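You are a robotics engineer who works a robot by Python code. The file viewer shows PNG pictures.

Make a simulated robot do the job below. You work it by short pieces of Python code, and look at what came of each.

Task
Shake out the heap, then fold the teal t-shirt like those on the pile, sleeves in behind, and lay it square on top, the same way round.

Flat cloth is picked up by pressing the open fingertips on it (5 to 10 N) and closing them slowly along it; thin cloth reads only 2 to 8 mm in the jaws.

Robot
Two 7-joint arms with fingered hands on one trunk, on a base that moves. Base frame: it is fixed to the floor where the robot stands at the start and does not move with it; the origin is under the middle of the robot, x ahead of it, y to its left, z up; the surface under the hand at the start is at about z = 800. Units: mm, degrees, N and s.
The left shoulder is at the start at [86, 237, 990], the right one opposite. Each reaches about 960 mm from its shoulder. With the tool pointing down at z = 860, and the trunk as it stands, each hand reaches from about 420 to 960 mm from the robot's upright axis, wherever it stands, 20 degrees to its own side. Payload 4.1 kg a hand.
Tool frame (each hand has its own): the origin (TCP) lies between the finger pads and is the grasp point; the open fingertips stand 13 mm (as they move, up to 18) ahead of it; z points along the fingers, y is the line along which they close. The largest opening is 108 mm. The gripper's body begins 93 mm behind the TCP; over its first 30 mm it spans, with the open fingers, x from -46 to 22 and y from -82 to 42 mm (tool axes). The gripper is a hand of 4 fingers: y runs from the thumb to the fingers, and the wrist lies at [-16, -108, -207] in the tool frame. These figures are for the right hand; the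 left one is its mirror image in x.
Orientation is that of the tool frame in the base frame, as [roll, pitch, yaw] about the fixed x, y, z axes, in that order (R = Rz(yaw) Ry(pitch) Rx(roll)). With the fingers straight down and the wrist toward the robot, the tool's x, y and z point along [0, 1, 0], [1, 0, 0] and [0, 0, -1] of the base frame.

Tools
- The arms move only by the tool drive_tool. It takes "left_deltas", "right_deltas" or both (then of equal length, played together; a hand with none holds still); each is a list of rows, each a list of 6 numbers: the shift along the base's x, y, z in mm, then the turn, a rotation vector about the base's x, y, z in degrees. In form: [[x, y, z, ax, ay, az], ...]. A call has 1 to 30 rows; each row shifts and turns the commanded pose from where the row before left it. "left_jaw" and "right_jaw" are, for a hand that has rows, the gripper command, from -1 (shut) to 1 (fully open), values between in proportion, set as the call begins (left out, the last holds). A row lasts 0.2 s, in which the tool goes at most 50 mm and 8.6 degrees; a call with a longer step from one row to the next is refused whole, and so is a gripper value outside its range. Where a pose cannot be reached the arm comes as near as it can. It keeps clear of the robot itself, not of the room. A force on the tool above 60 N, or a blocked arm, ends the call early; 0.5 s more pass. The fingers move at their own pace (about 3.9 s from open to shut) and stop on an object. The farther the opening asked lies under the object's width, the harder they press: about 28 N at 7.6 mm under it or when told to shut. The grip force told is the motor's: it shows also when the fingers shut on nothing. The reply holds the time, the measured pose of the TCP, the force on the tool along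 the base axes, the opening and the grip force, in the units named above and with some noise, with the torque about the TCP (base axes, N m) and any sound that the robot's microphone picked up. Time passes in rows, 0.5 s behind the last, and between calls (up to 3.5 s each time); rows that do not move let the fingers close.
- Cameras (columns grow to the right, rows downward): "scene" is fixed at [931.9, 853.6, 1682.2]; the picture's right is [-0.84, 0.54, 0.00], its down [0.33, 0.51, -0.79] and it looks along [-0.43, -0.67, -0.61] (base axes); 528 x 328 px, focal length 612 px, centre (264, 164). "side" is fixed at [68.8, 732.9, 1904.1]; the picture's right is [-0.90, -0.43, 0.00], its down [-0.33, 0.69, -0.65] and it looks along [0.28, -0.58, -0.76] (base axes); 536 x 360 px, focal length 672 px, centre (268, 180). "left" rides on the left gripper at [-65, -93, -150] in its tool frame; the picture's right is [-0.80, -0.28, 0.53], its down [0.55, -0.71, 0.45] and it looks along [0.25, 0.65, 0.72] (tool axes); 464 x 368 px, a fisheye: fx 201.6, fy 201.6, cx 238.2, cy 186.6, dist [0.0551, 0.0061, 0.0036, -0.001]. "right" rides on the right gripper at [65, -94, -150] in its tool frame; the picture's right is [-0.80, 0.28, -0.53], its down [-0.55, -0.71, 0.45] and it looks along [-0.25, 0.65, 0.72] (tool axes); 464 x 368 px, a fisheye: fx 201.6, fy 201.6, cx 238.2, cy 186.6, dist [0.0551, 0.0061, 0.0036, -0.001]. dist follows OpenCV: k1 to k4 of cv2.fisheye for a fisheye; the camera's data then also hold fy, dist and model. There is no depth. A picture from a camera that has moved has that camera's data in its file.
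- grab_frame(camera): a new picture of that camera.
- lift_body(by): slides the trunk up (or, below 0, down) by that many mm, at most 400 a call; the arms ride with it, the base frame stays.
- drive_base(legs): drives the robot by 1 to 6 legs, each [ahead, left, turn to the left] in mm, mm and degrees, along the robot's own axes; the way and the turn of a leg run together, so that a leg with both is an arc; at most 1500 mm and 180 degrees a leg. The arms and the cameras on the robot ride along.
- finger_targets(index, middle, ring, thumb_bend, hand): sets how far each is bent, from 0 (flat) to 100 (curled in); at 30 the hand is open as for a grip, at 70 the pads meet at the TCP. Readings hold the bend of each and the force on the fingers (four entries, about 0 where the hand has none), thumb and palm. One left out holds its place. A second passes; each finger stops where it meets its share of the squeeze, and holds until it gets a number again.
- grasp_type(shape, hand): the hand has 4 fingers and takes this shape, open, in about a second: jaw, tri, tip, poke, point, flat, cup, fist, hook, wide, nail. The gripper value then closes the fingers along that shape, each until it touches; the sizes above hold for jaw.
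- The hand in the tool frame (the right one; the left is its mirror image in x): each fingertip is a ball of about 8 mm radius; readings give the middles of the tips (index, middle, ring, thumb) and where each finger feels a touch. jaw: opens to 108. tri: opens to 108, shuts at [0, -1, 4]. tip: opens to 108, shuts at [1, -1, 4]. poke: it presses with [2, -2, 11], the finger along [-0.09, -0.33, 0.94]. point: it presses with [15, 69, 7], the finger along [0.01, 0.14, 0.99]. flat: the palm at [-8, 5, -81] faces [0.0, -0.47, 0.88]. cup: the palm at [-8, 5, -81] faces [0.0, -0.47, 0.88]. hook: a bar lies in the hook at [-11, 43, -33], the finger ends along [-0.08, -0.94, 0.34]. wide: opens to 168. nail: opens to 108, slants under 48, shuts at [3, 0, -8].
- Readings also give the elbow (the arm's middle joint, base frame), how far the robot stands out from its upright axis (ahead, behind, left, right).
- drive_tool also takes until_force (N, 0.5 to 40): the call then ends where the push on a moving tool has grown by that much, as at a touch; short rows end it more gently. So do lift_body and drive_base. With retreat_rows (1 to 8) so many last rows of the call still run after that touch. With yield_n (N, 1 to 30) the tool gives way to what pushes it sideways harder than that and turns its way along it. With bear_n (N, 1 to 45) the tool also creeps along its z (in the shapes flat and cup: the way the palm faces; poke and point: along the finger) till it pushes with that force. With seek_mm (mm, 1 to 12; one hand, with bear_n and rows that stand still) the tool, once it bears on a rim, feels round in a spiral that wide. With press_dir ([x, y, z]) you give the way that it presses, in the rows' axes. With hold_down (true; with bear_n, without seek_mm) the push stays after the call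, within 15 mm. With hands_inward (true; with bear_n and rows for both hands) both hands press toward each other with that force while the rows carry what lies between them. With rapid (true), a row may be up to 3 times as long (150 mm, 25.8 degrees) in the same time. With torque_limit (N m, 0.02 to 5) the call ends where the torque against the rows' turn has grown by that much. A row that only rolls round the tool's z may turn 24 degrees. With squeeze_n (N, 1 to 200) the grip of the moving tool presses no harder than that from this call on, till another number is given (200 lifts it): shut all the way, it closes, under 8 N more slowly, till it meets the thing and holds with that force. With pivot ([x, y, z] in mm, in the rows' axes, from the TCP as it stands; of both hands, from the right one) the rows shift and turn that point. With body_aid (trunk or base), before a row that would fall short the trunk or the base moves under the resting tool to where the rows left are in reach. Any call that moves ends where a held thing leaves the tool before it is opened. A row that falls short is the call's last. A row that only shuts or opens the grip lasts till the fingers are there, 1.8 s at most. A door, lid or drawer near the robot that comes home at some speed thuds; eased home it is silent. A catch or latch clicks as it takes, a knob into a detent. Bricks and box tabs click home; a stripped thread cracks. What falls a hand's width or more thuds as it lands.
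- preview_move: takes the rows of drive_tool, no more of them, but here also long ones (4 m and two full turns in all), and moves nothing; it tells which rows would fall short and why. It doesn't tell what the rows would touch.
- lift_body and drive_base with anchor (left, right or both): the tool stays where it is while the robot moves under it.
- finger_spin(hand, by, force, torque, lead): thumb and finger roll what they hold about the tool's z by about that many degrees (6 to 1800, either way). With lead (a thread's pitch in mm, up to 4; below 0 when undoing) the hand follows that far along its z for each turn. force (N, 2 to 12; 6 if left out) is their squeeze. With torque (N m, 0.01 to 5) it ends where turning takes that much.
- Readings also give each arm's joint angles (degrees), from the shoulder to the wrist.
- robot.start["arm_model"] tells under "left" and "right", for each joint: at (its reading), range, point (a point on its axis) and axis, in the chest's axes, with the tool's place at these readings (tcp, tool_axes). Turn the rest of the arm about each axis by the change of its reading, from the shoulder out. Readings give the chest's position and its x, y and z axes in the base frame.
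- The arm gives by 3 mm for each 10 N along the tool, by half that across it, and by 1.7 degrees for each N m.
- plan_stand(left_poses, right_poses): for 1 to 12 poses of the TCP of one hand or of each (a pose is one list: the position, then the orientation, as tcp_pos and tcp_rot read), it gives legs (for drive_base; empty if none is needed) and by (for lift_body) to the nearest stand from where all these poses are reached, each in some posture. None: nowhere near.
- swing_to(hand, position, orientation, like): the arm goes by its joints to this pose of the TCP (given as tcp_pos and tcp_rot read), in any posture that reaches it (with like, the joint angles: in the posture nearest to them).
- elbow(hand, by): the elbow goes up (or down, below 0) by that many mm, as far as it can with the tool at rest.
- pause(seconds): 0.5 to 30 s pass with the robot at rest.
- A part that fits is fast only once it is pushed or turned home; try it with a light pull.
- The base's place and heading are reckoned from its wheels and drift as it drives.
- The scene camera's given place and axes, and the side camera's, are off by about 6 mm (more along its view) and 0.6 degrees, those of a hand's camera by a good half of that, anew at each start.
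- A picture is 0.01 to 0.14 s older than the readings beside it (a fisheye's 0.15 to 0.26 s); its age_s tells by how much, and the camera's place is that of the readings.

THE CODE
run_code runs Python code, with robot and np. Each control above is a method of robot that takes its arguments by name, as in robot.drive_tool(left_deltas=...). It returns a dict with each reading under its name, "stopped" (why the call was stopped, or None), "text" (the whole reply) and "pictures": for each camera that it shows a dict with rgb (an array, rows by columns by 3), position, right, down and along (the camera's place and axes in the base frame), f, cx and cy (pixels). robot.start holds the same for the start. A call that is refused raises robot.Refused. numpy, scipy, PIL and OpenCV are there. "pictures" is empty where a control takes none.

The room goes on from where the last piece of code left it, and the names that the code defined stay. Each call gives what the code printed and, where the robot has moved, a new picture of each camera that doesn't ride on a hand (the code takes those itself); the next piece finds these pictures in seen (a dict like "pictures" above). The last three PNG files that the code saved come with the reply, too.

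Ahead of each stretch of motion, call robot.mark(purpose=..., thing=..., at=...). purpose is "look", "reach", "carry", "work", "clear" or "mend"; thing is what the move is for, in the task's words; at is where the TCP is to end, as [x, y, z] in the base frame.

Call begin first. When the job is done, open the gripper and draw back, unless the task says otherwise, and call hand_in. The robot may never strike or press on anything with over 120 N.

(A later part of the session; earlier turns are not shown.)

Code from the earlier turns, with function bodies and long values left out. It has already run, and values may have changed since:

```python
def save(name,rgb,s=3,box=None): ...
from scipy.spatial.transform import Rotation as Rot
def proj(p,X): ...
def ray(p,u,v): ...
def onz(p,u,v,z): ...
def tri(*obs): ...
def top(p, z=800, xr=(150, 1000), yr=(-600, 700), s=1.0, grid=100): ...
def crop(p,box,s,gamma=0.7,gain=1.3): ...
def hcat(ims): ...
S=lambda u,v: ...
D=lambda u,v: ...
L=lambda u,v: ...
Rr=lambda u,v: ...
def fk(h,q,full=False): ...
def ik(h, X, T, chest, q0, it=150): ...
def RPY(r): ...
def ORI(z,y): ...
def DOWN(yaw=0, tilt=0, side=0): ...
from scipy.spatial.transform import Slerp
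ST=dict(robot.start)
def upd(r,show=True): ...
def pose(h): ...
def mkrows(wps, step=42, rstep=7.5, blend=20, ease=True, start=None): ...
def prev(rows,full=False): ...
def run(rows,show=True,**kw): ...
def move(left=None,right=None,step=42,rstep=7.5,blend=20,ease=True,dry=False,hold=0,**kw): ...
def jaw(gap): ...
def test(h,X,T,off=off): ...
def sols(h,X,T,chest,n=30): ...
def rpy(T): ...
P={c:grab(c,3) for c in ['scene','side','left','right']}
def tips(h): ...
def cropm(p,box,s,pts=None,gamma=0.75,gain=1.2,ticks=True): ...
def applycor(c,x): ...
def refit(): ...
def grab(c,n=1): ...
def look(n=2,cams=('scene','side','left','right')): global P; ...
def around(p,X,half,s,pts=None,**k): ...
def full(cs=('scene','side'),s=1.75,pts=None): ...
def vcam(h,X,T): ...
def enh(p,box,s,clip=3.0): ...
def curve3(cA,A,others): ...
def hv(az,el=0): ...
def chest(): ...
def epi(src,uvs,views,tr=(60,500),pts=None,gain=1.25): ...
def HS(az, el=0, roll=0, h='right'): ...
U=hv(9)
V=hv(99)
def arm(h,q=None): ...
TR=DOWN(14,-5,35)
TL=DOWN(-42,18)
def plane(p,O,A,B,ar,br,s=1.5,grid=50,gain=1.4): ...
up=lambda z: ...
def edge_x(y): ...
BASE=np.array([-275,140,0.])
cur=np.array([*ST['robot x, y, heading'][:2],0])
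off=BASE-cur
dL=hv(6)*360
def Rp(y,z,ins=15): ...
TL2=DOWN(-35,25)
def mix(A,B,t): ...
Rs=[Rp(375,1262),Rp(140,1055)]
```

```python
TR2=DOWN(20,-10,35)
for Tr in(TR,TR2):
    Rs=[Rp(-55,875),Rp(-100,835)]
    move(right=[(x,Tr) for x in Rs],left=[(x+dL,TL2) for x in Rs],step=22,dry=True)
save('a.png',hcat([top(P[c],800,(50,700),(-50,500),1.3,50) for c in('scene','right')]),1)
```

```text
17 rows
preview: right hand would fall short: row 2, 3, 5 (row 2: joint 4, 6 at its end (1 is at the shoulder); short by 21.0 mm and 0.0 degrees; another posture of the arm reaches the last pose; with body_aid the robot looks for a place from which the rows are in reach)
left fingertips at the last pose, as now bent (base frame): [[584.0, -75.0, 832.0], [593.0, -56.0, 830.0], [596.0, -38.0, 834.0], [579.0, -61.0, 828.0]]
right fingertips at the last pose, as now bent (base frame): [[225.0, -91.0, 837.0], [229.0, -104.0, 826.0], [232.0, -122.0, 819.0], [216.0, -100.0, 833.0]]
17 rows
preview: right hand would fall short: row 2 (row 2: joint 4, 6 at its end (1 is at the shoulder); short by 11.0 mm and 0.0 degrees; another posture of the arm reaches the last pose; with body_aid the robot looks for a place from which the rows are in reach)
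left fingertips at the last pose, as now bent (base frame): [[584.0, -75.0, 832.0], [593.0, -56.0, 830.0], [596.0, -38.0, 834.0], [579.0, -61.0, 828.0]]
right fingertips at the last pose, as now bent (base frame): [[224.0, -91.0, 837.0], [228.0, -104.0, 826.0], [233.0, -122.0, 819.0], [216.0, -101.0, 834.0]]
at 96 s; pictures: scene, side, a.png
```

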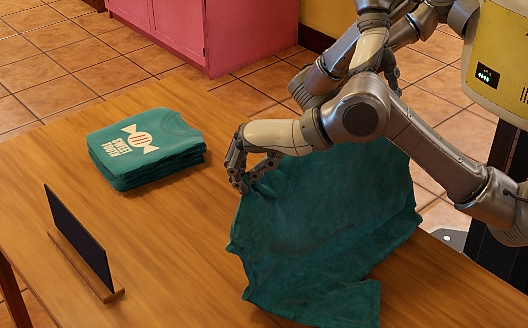

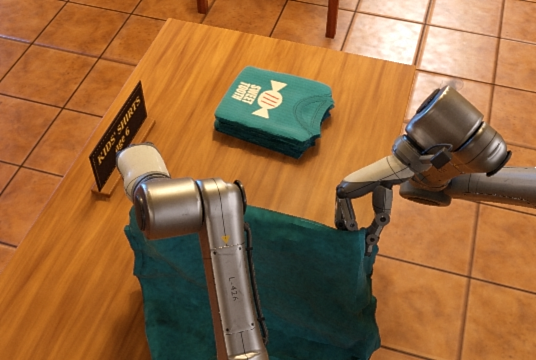

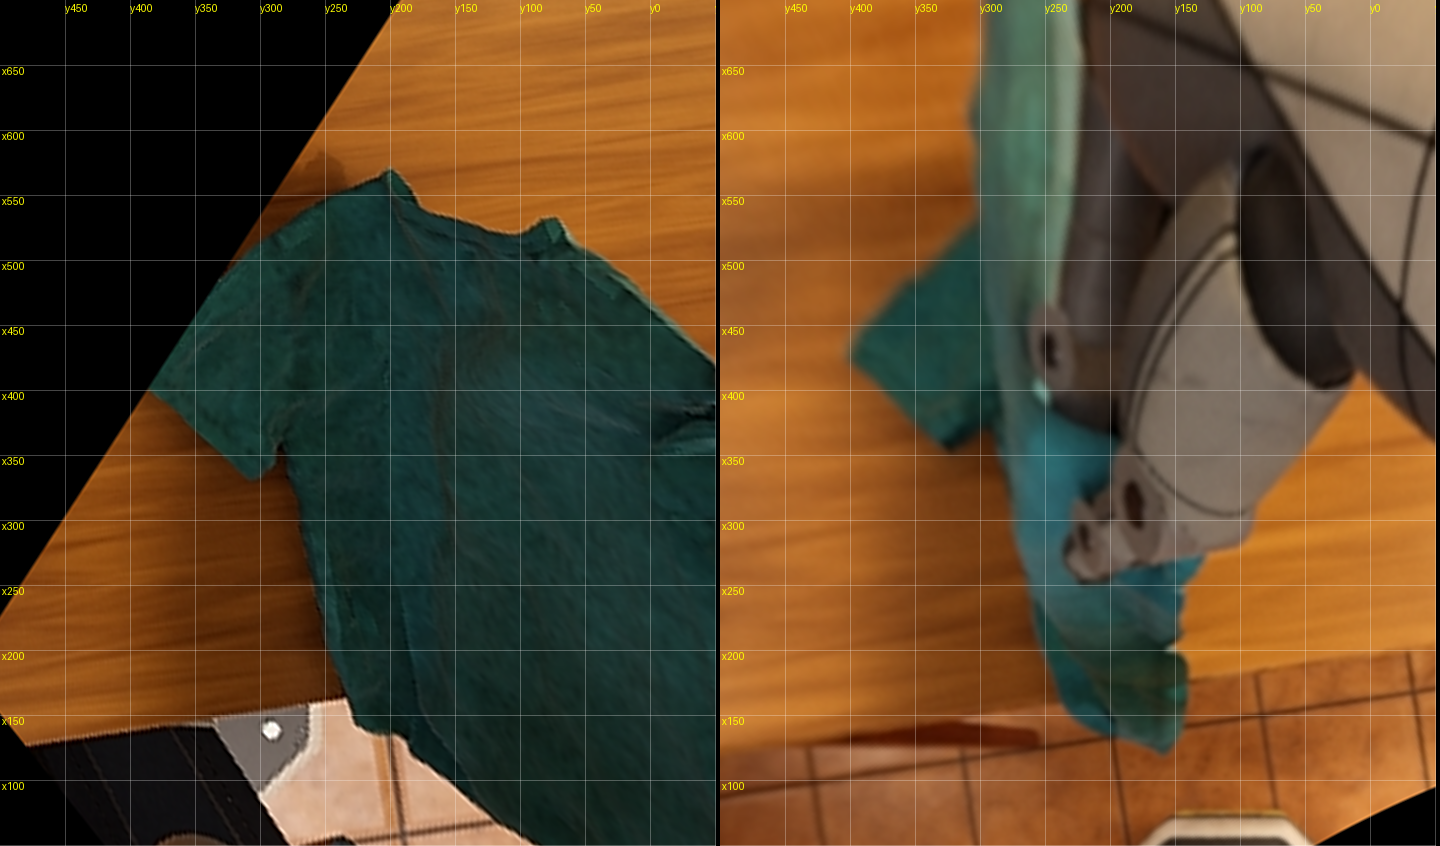

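```python
TR2=DOWN(22,-12,33)
dL=hv(4)*360
Rs=[Rp(120,1038),Rp(-55,880),Rp(-100,838)]
w=dict(right=[(x,TR2) for x in Rs],left=[(Rs[0]+hv(6)*360,None)]+[(x+dL,TL2) for x in Rs[1:]])
rows=mkrows(w,22,5,15)
r=prev(rows)
if 'every row' in r['text']:
    run(rows)
    look(3)
    save('a.png',hcat([top(P[c],803,(100,720),(-200,450),1.4,50) for c in('scene','side')]),1)
    save('b.png',full(('left','right'),2),1)
```

```text
preview: every row is in reach
left fingertips at the last pose, as now bent (base frame): [[585.0, -87.0, 834.0], [594.0, -68.0, 833.0], [597.0, -51.0, 837.0], [581.0, -73.0, 831.0]]
right fingertips at the last pose, as now bent (base frame): [[224.0, -91.0, 839.0], [228.0, -104.0, 829.0], [233.0, -122.0, 823.0], [216.0, -101.0, 837.0]]
t 100.5 stopped: None
  left [588.6, -76.4, 837.6] [154.8, -0.3, 55.2] F [-1.7, 0.5, 0.5] gap 0.0 grip 27.8 ff [0.0, 0.0, 0.0, 0.1, 0.1, 0.0] q [76.0, -7.0, -56.0, 29.0, 35.0, -24.0, 29.0]
  right [225.7, -100.4, 838.0] [-166.3, -32.6, 104.7] F [2.8, 1.7, 1.4] gap 0.0 grip 27.5 ff [0.0, 0.0, 0.0, 0.1, 0.0, 0.0] q [16.0, 49.0, -6.0, 128.0, 78.0, -85.0, 39.0]
  > left joints allow a turn about the tool's z of: [0.0, -20.0]
  > right joints allow a turn about the tool's z of: [180.0, -200.0]
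at 101 s; pictures: scene, side, a.png, b.png
```

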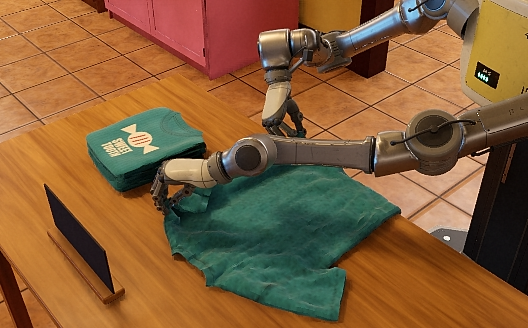

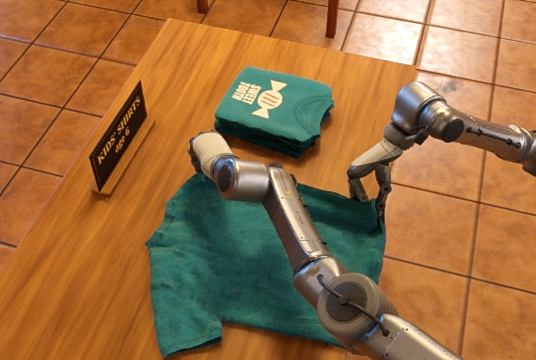

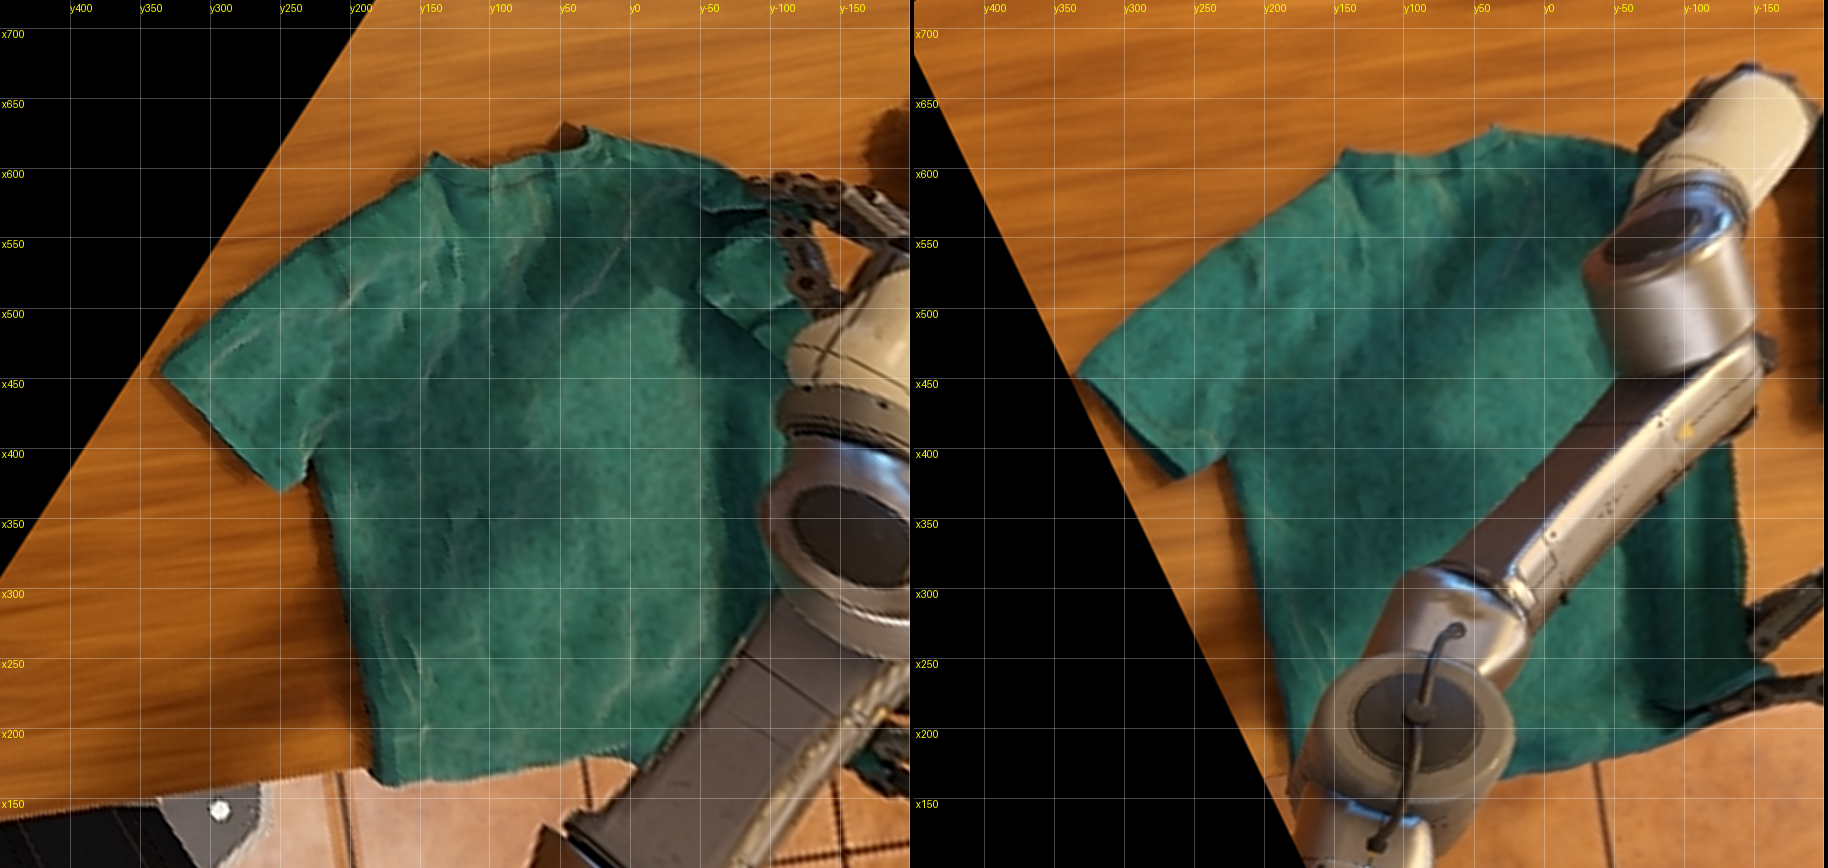

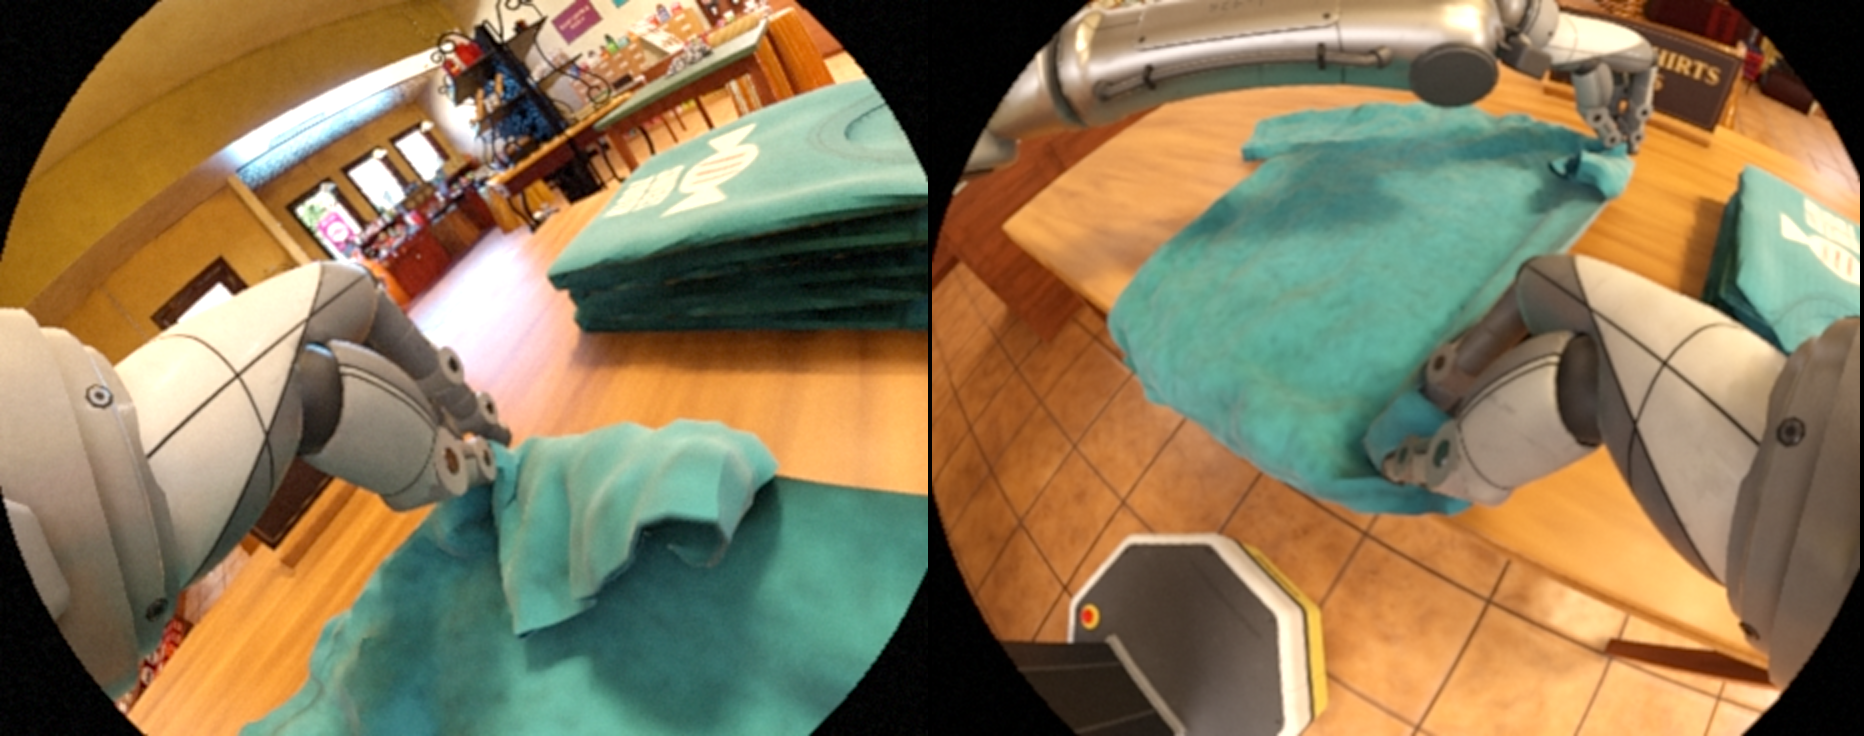

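```python
O9=np.array([196,0,0.])
def W(u,v,z): return O9+U*u+V*v+np.array([0,0,z])
def UV(X): d=np.asarray(X)-O9; return np.array([d@U,d@V,d[2]]).round(1)
def tv(c,z=805,ur=(480,-70),vr=(330,-220),s=1.65,gain=1.3,p=None,grid=50): return plane(p or P[c],O9+[0,0,z],V,U,vr,ur,s,grid,gain)
print(UV(pose('left')[0]),UV(pose('right')[0]))
save('c.png',hcat([tv('scene'),tv('side')]),1)
robot.mark(purpose='work',thing='the t-shirt: fold its right side and sleeve onto the back',at=W(372,-10,825).round().tolist())
TL3=DOWN(-50,20)
w=dict(left=[(W(374,-85,890),mix(TL2,TL3,0.4)),(W(372,0,897),TL3)],right=[(W(14,-82,865),None),(W(14,-42,872),DOWN(22,-10,25))])
rows=mkrows(w,16,5,20)
r=prev(rows)
if 'every row' in r['text']:
    run(rows)
    look(3)
    save('a.png',hcat([cropm(P['scene'],(140,120,420,328),3.3,None,0.75,1.4),cropm(P['side'],(130,130,410,360),3.2,None,0.75,1.4)]),1)
    save('b.png',full(('left','right'),2),1)
```

```text
[ 375.8 -136.9  837.6] [  13.6 -103.8  838. ]
preview: every row is in reach
left fingertips at the last pose, as now bent (base frame): [[557.0, 48.0, 893.0], [570.0, 65.0, 892.0], [578.0, 80.0, 897.0], [556.0, 63.0, 891.0]]
right fingertips at the last pose, as now bent (base frame): [[214.0, -30.0, 872.0], [219.0, -44.0, 863.0], [225.0, -62.0, 861.0], [206.0, -41.0, 871.0]]
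t 103.9 stopped: None
  left [561.8, 58.4, 897.0] [160.1, 0.0, 40.1] F [0.9, -0.6, 0.5] gap 0.0 grip 27.9 ff [0.1, 0.0, 0.0, 0.1, 0.1, 0.0] q [72.0, 22.0, -56.0, 67.0, 66.0, -40.0, 5.0]
  right [216.6, -40.0, 871.8] [-169.0, -24.5, 107.3] F [2.4, -0.4, -0.3] gap 0.0 grip 28.0 ff [0.0, 0.0, 0.0, 0.1, 0.0, 0.1] q [25.0, 48.0, -15.0, 138.0, 68.0, -90.0, 51.0]
  > left joints allow a turn about the tool's z of: [30.0, -110.0]
  > right joints allow a turn about the tool's z of: [110.0, -220.0]
at 104 s; pictures: scene, side, c.png, a.png, b.png
```

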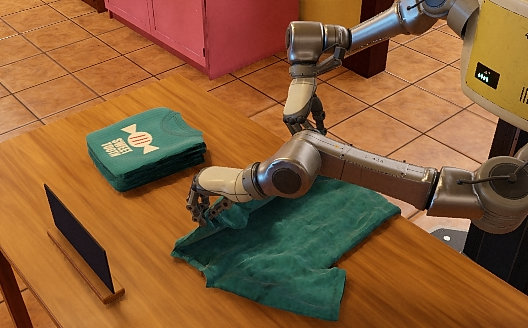

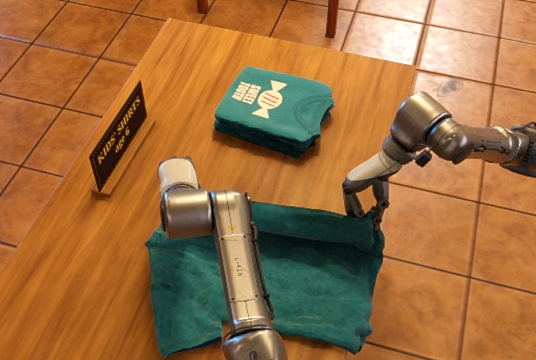

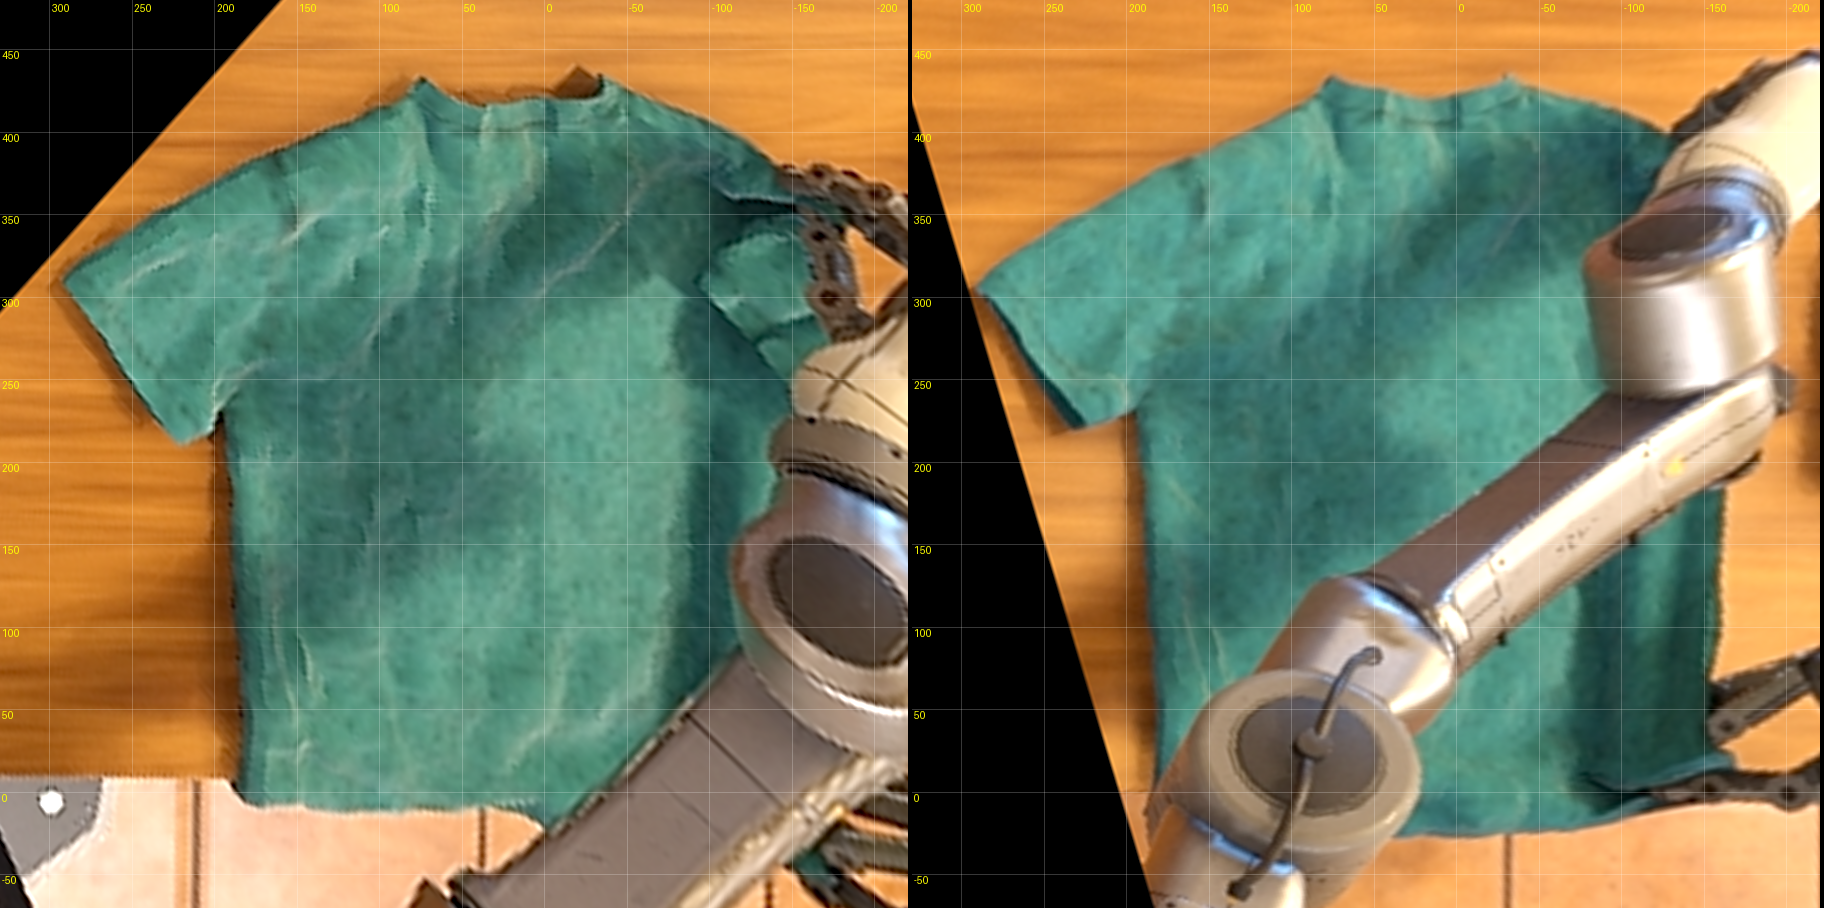

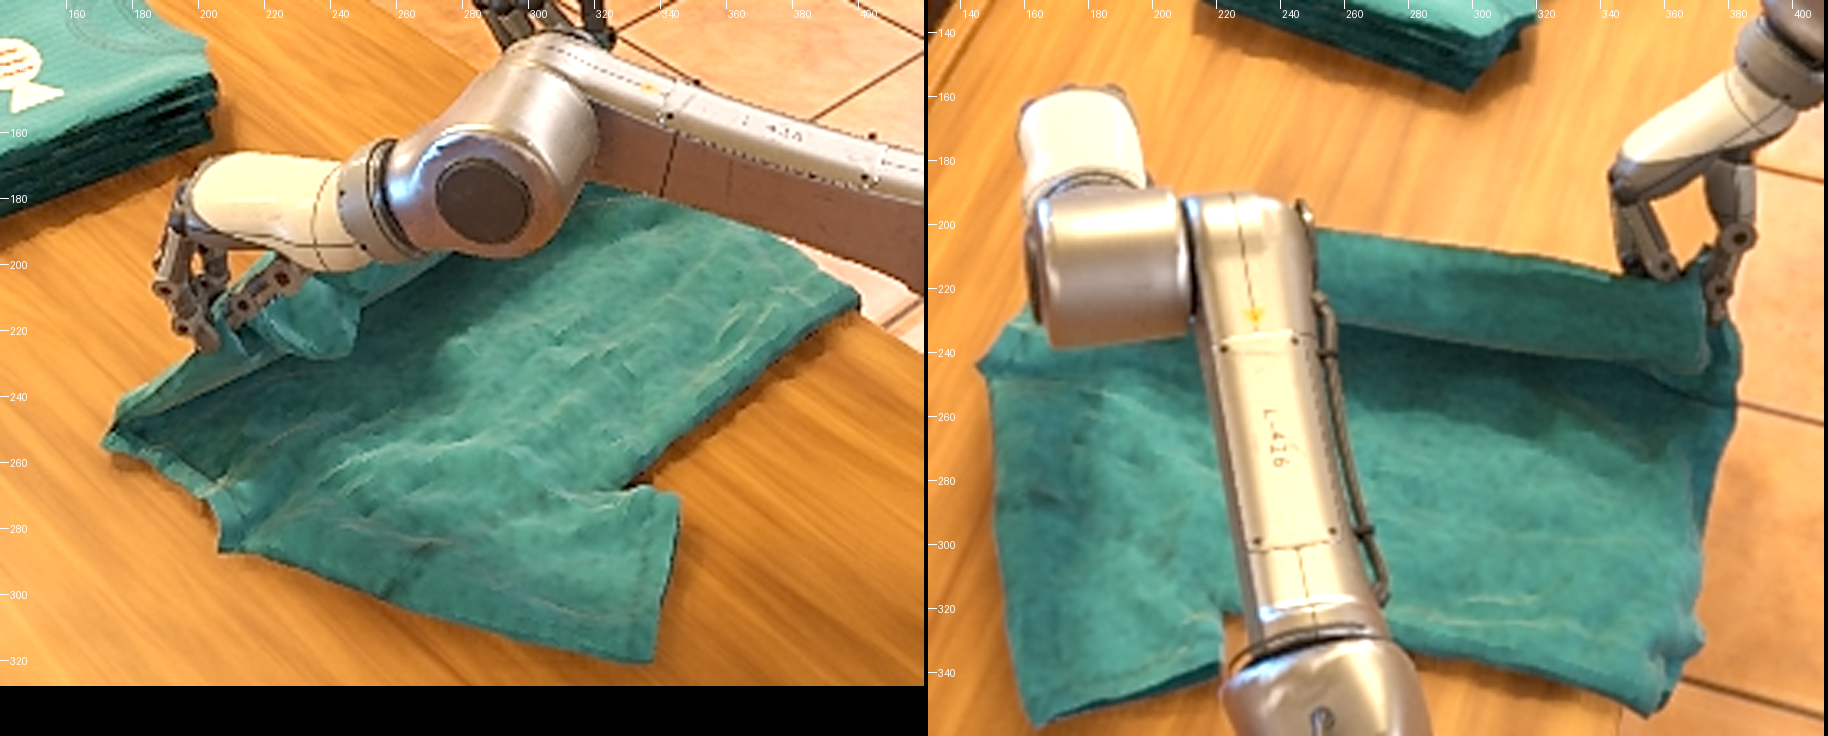

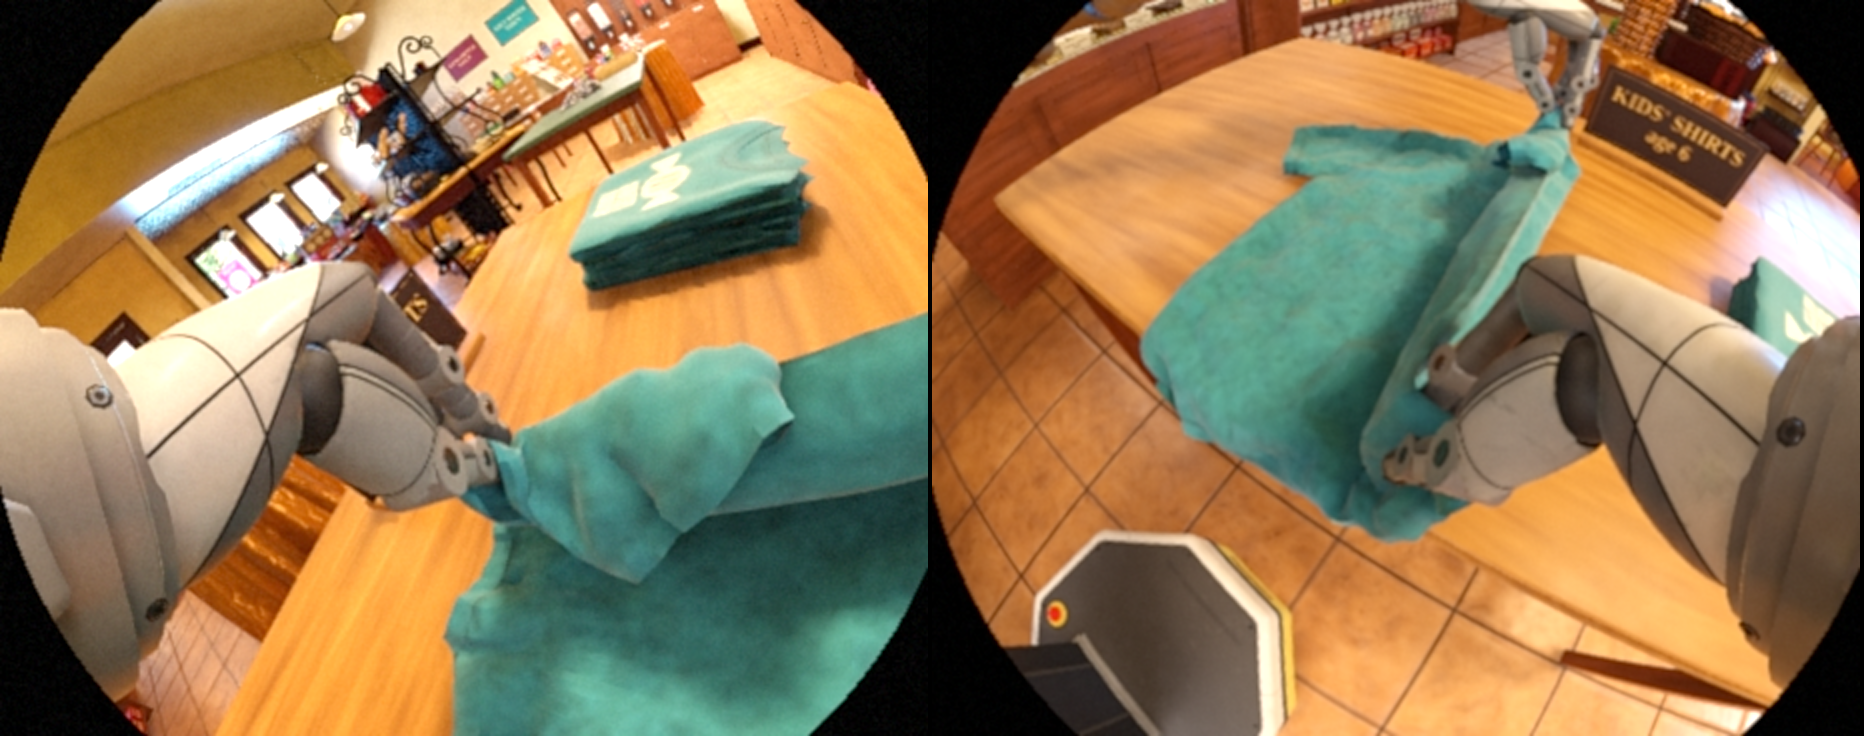

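```python
w=dict(left=[(W(372,-4,862),None),(W(372,-12,830),None)],right=[(W(14,-43,852),DOWN(22,-8,12)),(W(14,-44,833),DOWN(22,-5,0))])
rows=mkrows(w,12,5,20)
r=prev(rows)
if 'every row' in r['text']:
    run(rows)
    look(3)
    save('a.png',hcat([cropm(P['scene'],(140,120,420,328),3.3,None,0.75,1.4),cropm(P['side'],(130,130,410,360),3.2,None,0.75,1.4)]),1)
    save('b.png',full(('left','right'),2),1)
    save('c.png',hcat([tv('side',810),tv('right',810)]),1)
```

```text
preview: every row is in reach
left fingertips at the last pose, as now bent (base frame): [[560.0, 36.0, 826.0], [575.0, 52.0, 825.0], [582.0, 68.0, 830.0], [559.0, 51.0, 824.0]]
right fingertips at the last pose, as now bent (base frame): [[214.0, -32.0, 829.0], [222.0, -47.0, 827.0], [228.0, -65.0, 833.0], [207.0, -43.0, 830.0]]
t 106.0 stopped: None
  left [564.8, 46.6, 829.6] [160.2, 0.1, 40.1] F [-0.9, 0.9, -0.1] gap 0.0 grip 28.2 ff [0.1, 0.0, 0.1, 0.0, 0.1, 0.0] q [69.0, 17.0, -58.0, 60.0, 65.0, -34.0, 1.0]
  right [216.7, -40.9, 833.2] [-175.0, 0.1, 111.9] F [0.8, -0.7, 1.7] gap 0.0 grip 28.3 ff [0.1, 0.0, 0.0, 0.0, 0.1, 0.0] q [28.0, 47.0, -35.0, 144.0, 40.0, -98.0, 48.0]
  > left joints allow a turn about the tool's z of: [0.0, -100.0]
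  > right joints allow a turn about the tool's z of: [90.0, -240.0]
at 106 s; pictures: scene, side, a.png, b.png, c.png
```

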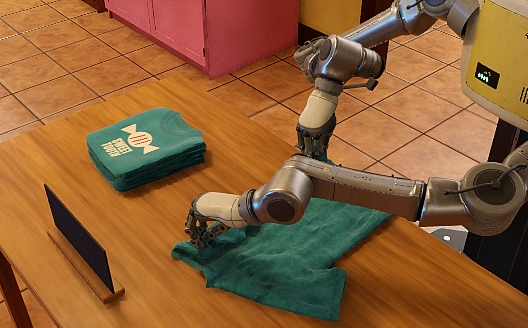

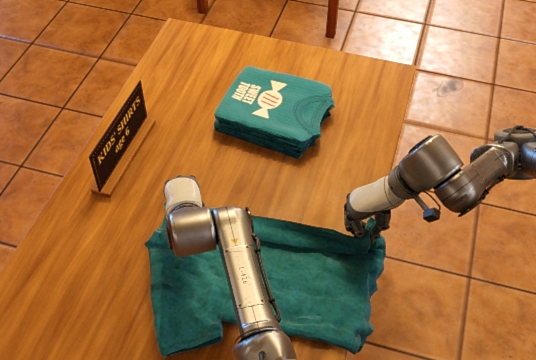

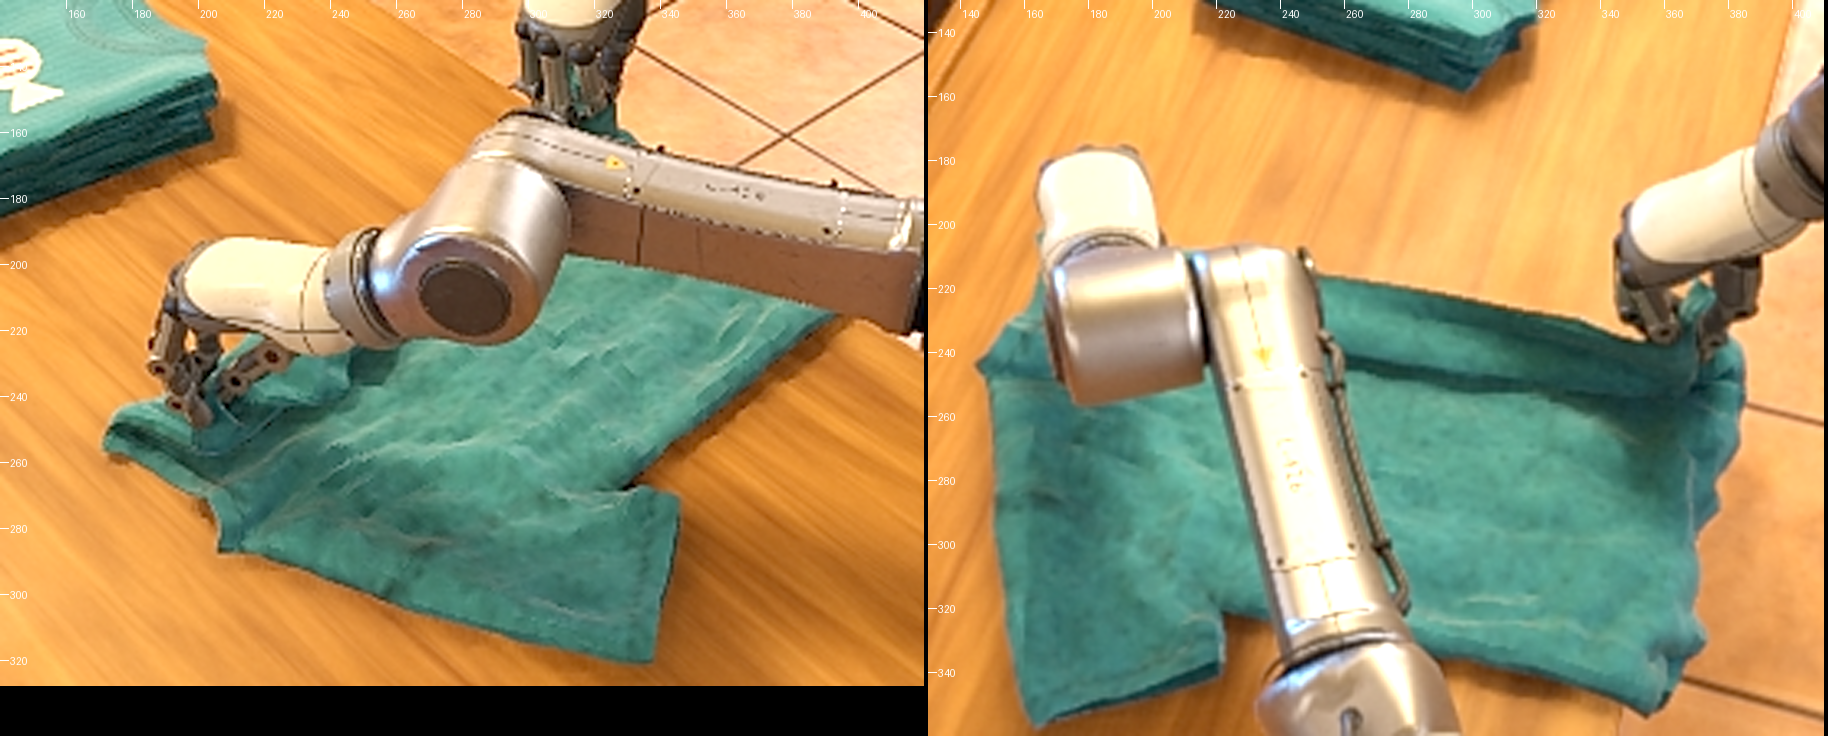

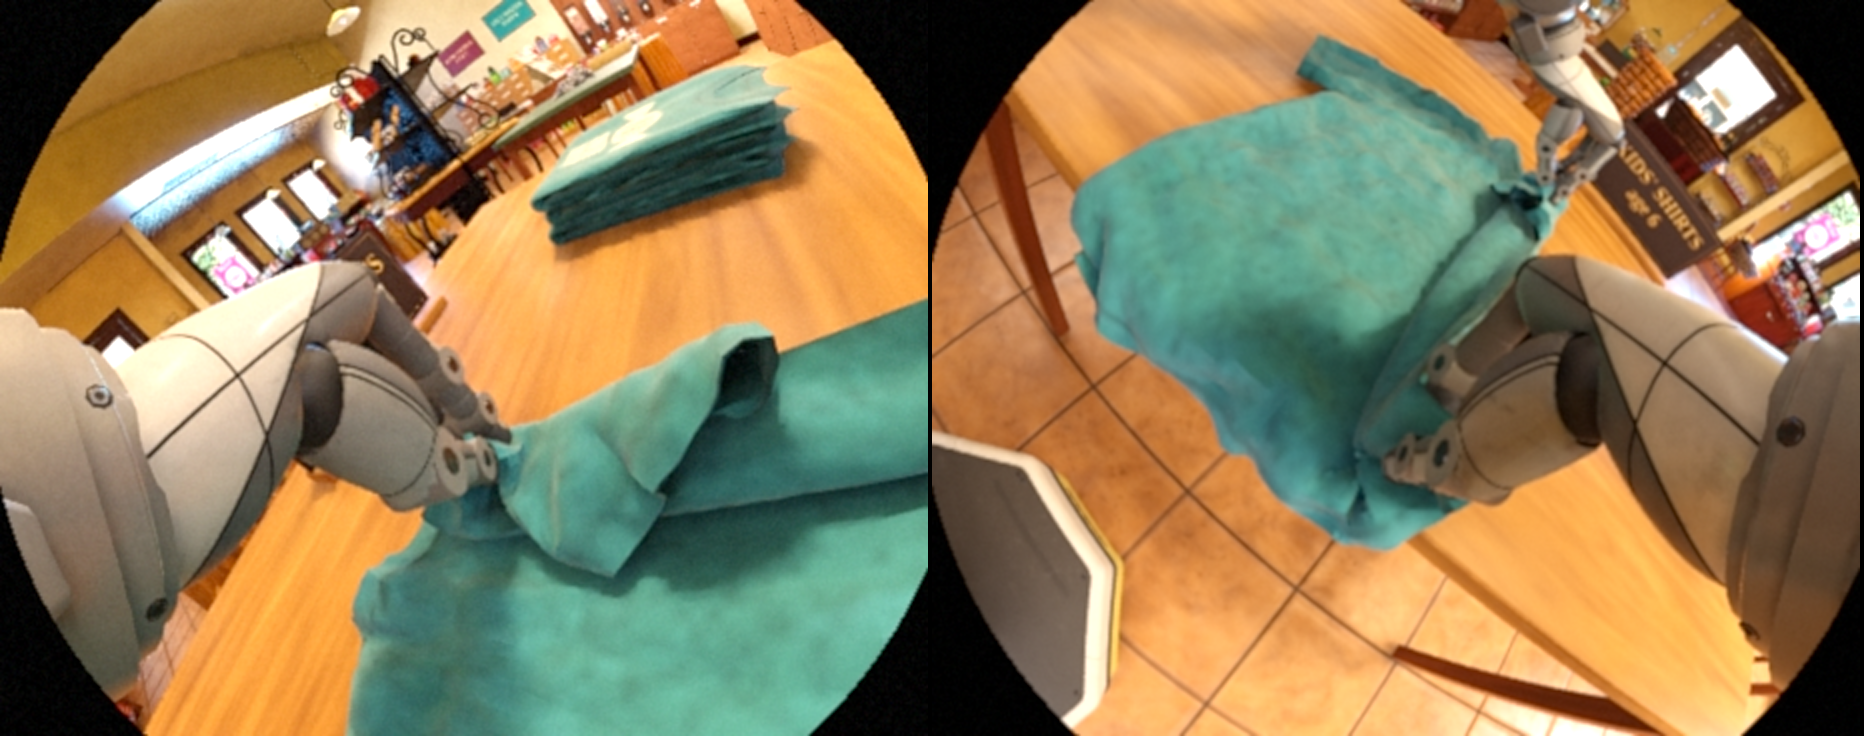

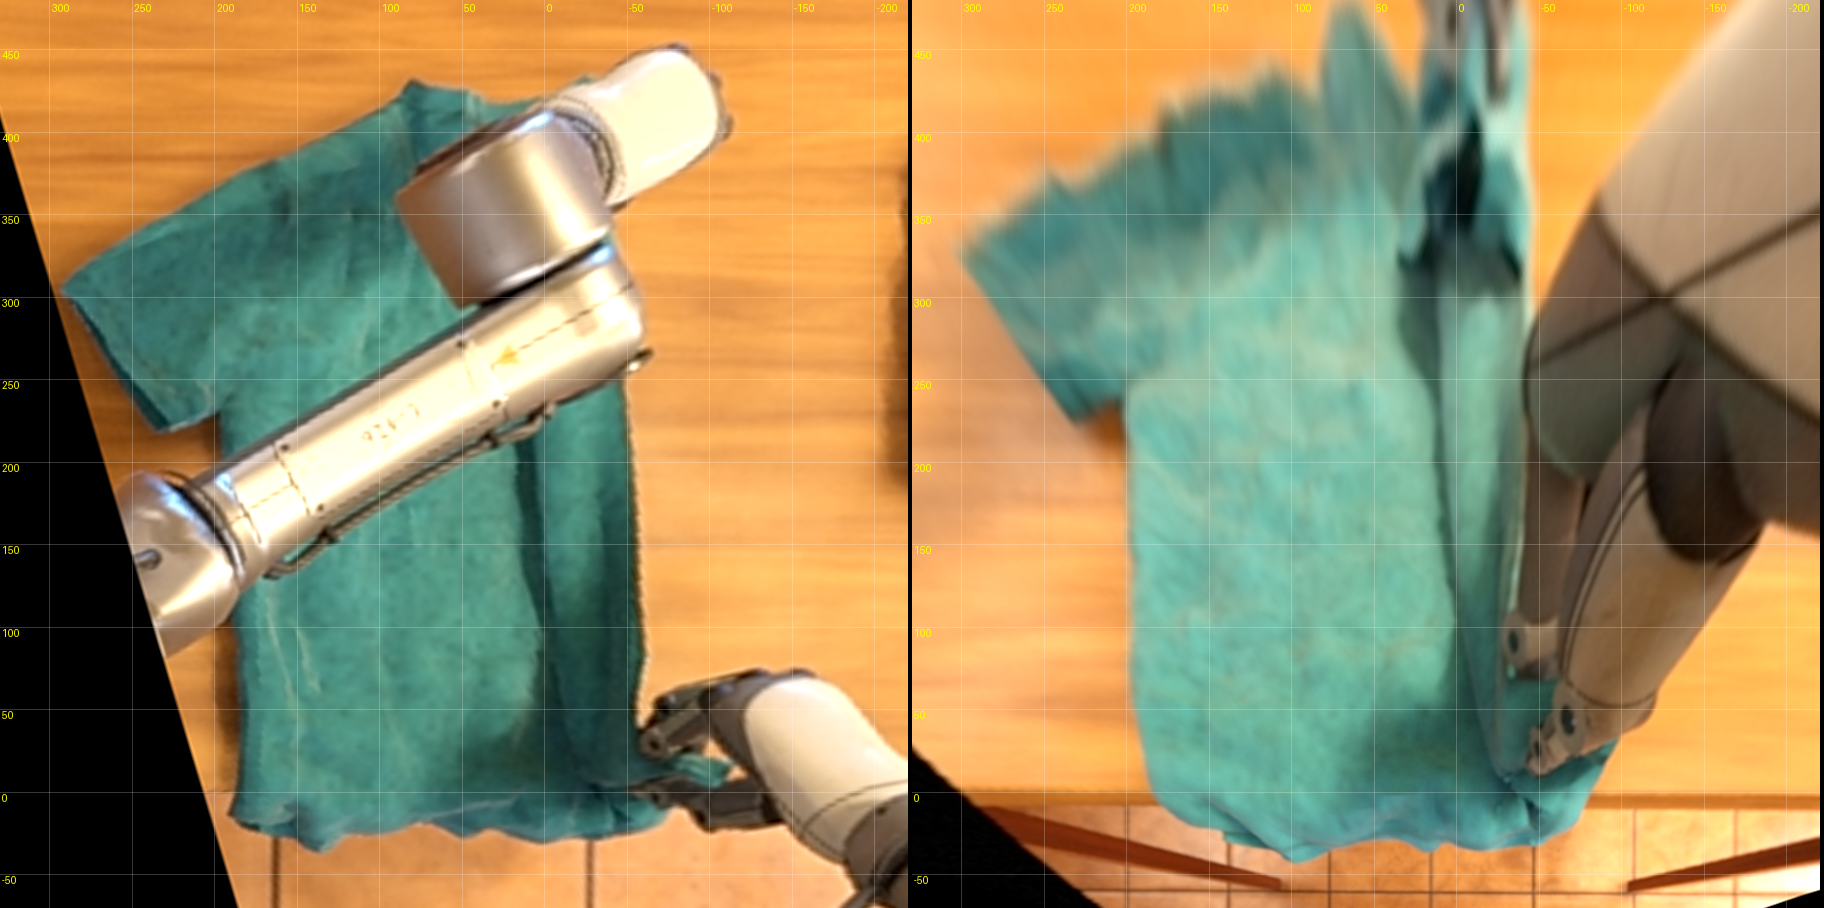

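```python
robot.mark(purpose='mend',thing='the right flap, which sagged into a double fold',at=W(375,-138,826).round().tolist())
w=dict(left=[(W(374,-65,862),DOWN(-42,22)),(W(375,-125,845),TL2),(W(375,-138,826),TL2)],right=[(W(14,-66,852),DOWN(22,-12,12)),(W(14,-98,842),DOWN(22,-12,20)),(W(14,-105,832),DOWN(22,-12,20))])
rows=mkrows(w,16,5,15)
r=prev(rows)
if 'every row' in r['text']:
    run(rows)
    look(3)
    save('a.png',hcat([cropm(P['scene'],(140,120,420,328),3.3,None,0.75,1.4),cropm(P['side'],(130,130,410,360),3.2,None,0.75,1.4)]),1)
    save('b.png',full(('left','right'),2),1)
    save('c.png',hcat([tv('scene',805),tv('side',805)]),1)
```

```text
preview: every row is in reach
left fingertips at the last pose, as now bent (base frame): [[587.0, -89.0, 823.0], [596.0, -70.0, 822.0], [599.0, -52.0, 826.0], [582.0, -75.0, 820.0]]
right fingertips at the last pose, as now bent (base frame): [[224.0, -91.0, 831.0], [229.0, -106.0, 823.0], [235.0, -125.0, 823.0], [217.0, -102.0, 830.0]]
t 108.9 stopped: None
  left [590.6, -78.8, 826.3] [155.1, 0.1, 54.8] F [-0.8, 0.4, 0.6] gap 0.0 grip 28.1 ff [0.0, 0.1, 0.1, 0.1, 0.0, 0.0] q [80.0, -8.0, -69.0, 22.0, 50.0, -18.0, 29.0]
  right [226.4, -101.6, 831.8] [-167.4, -19.6, 107.6] F [1.5, 2.1, 0.3] gap 0.0 grip 27.7 ff [0.0, 0.0, 0.1, 0.0, 0.1, 0.0] q [20.0, 52.0, -14.0, 133.0, 68.0, -88.0, 41.0]
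  > left joints allow a turn about the tool's z of: [0.0, -10.0]
  > right joints allow a turn about the tool's z of: [120.0, -210.0]
at 109 s; pictures: scene, side, a.png, b.png, c.png
```

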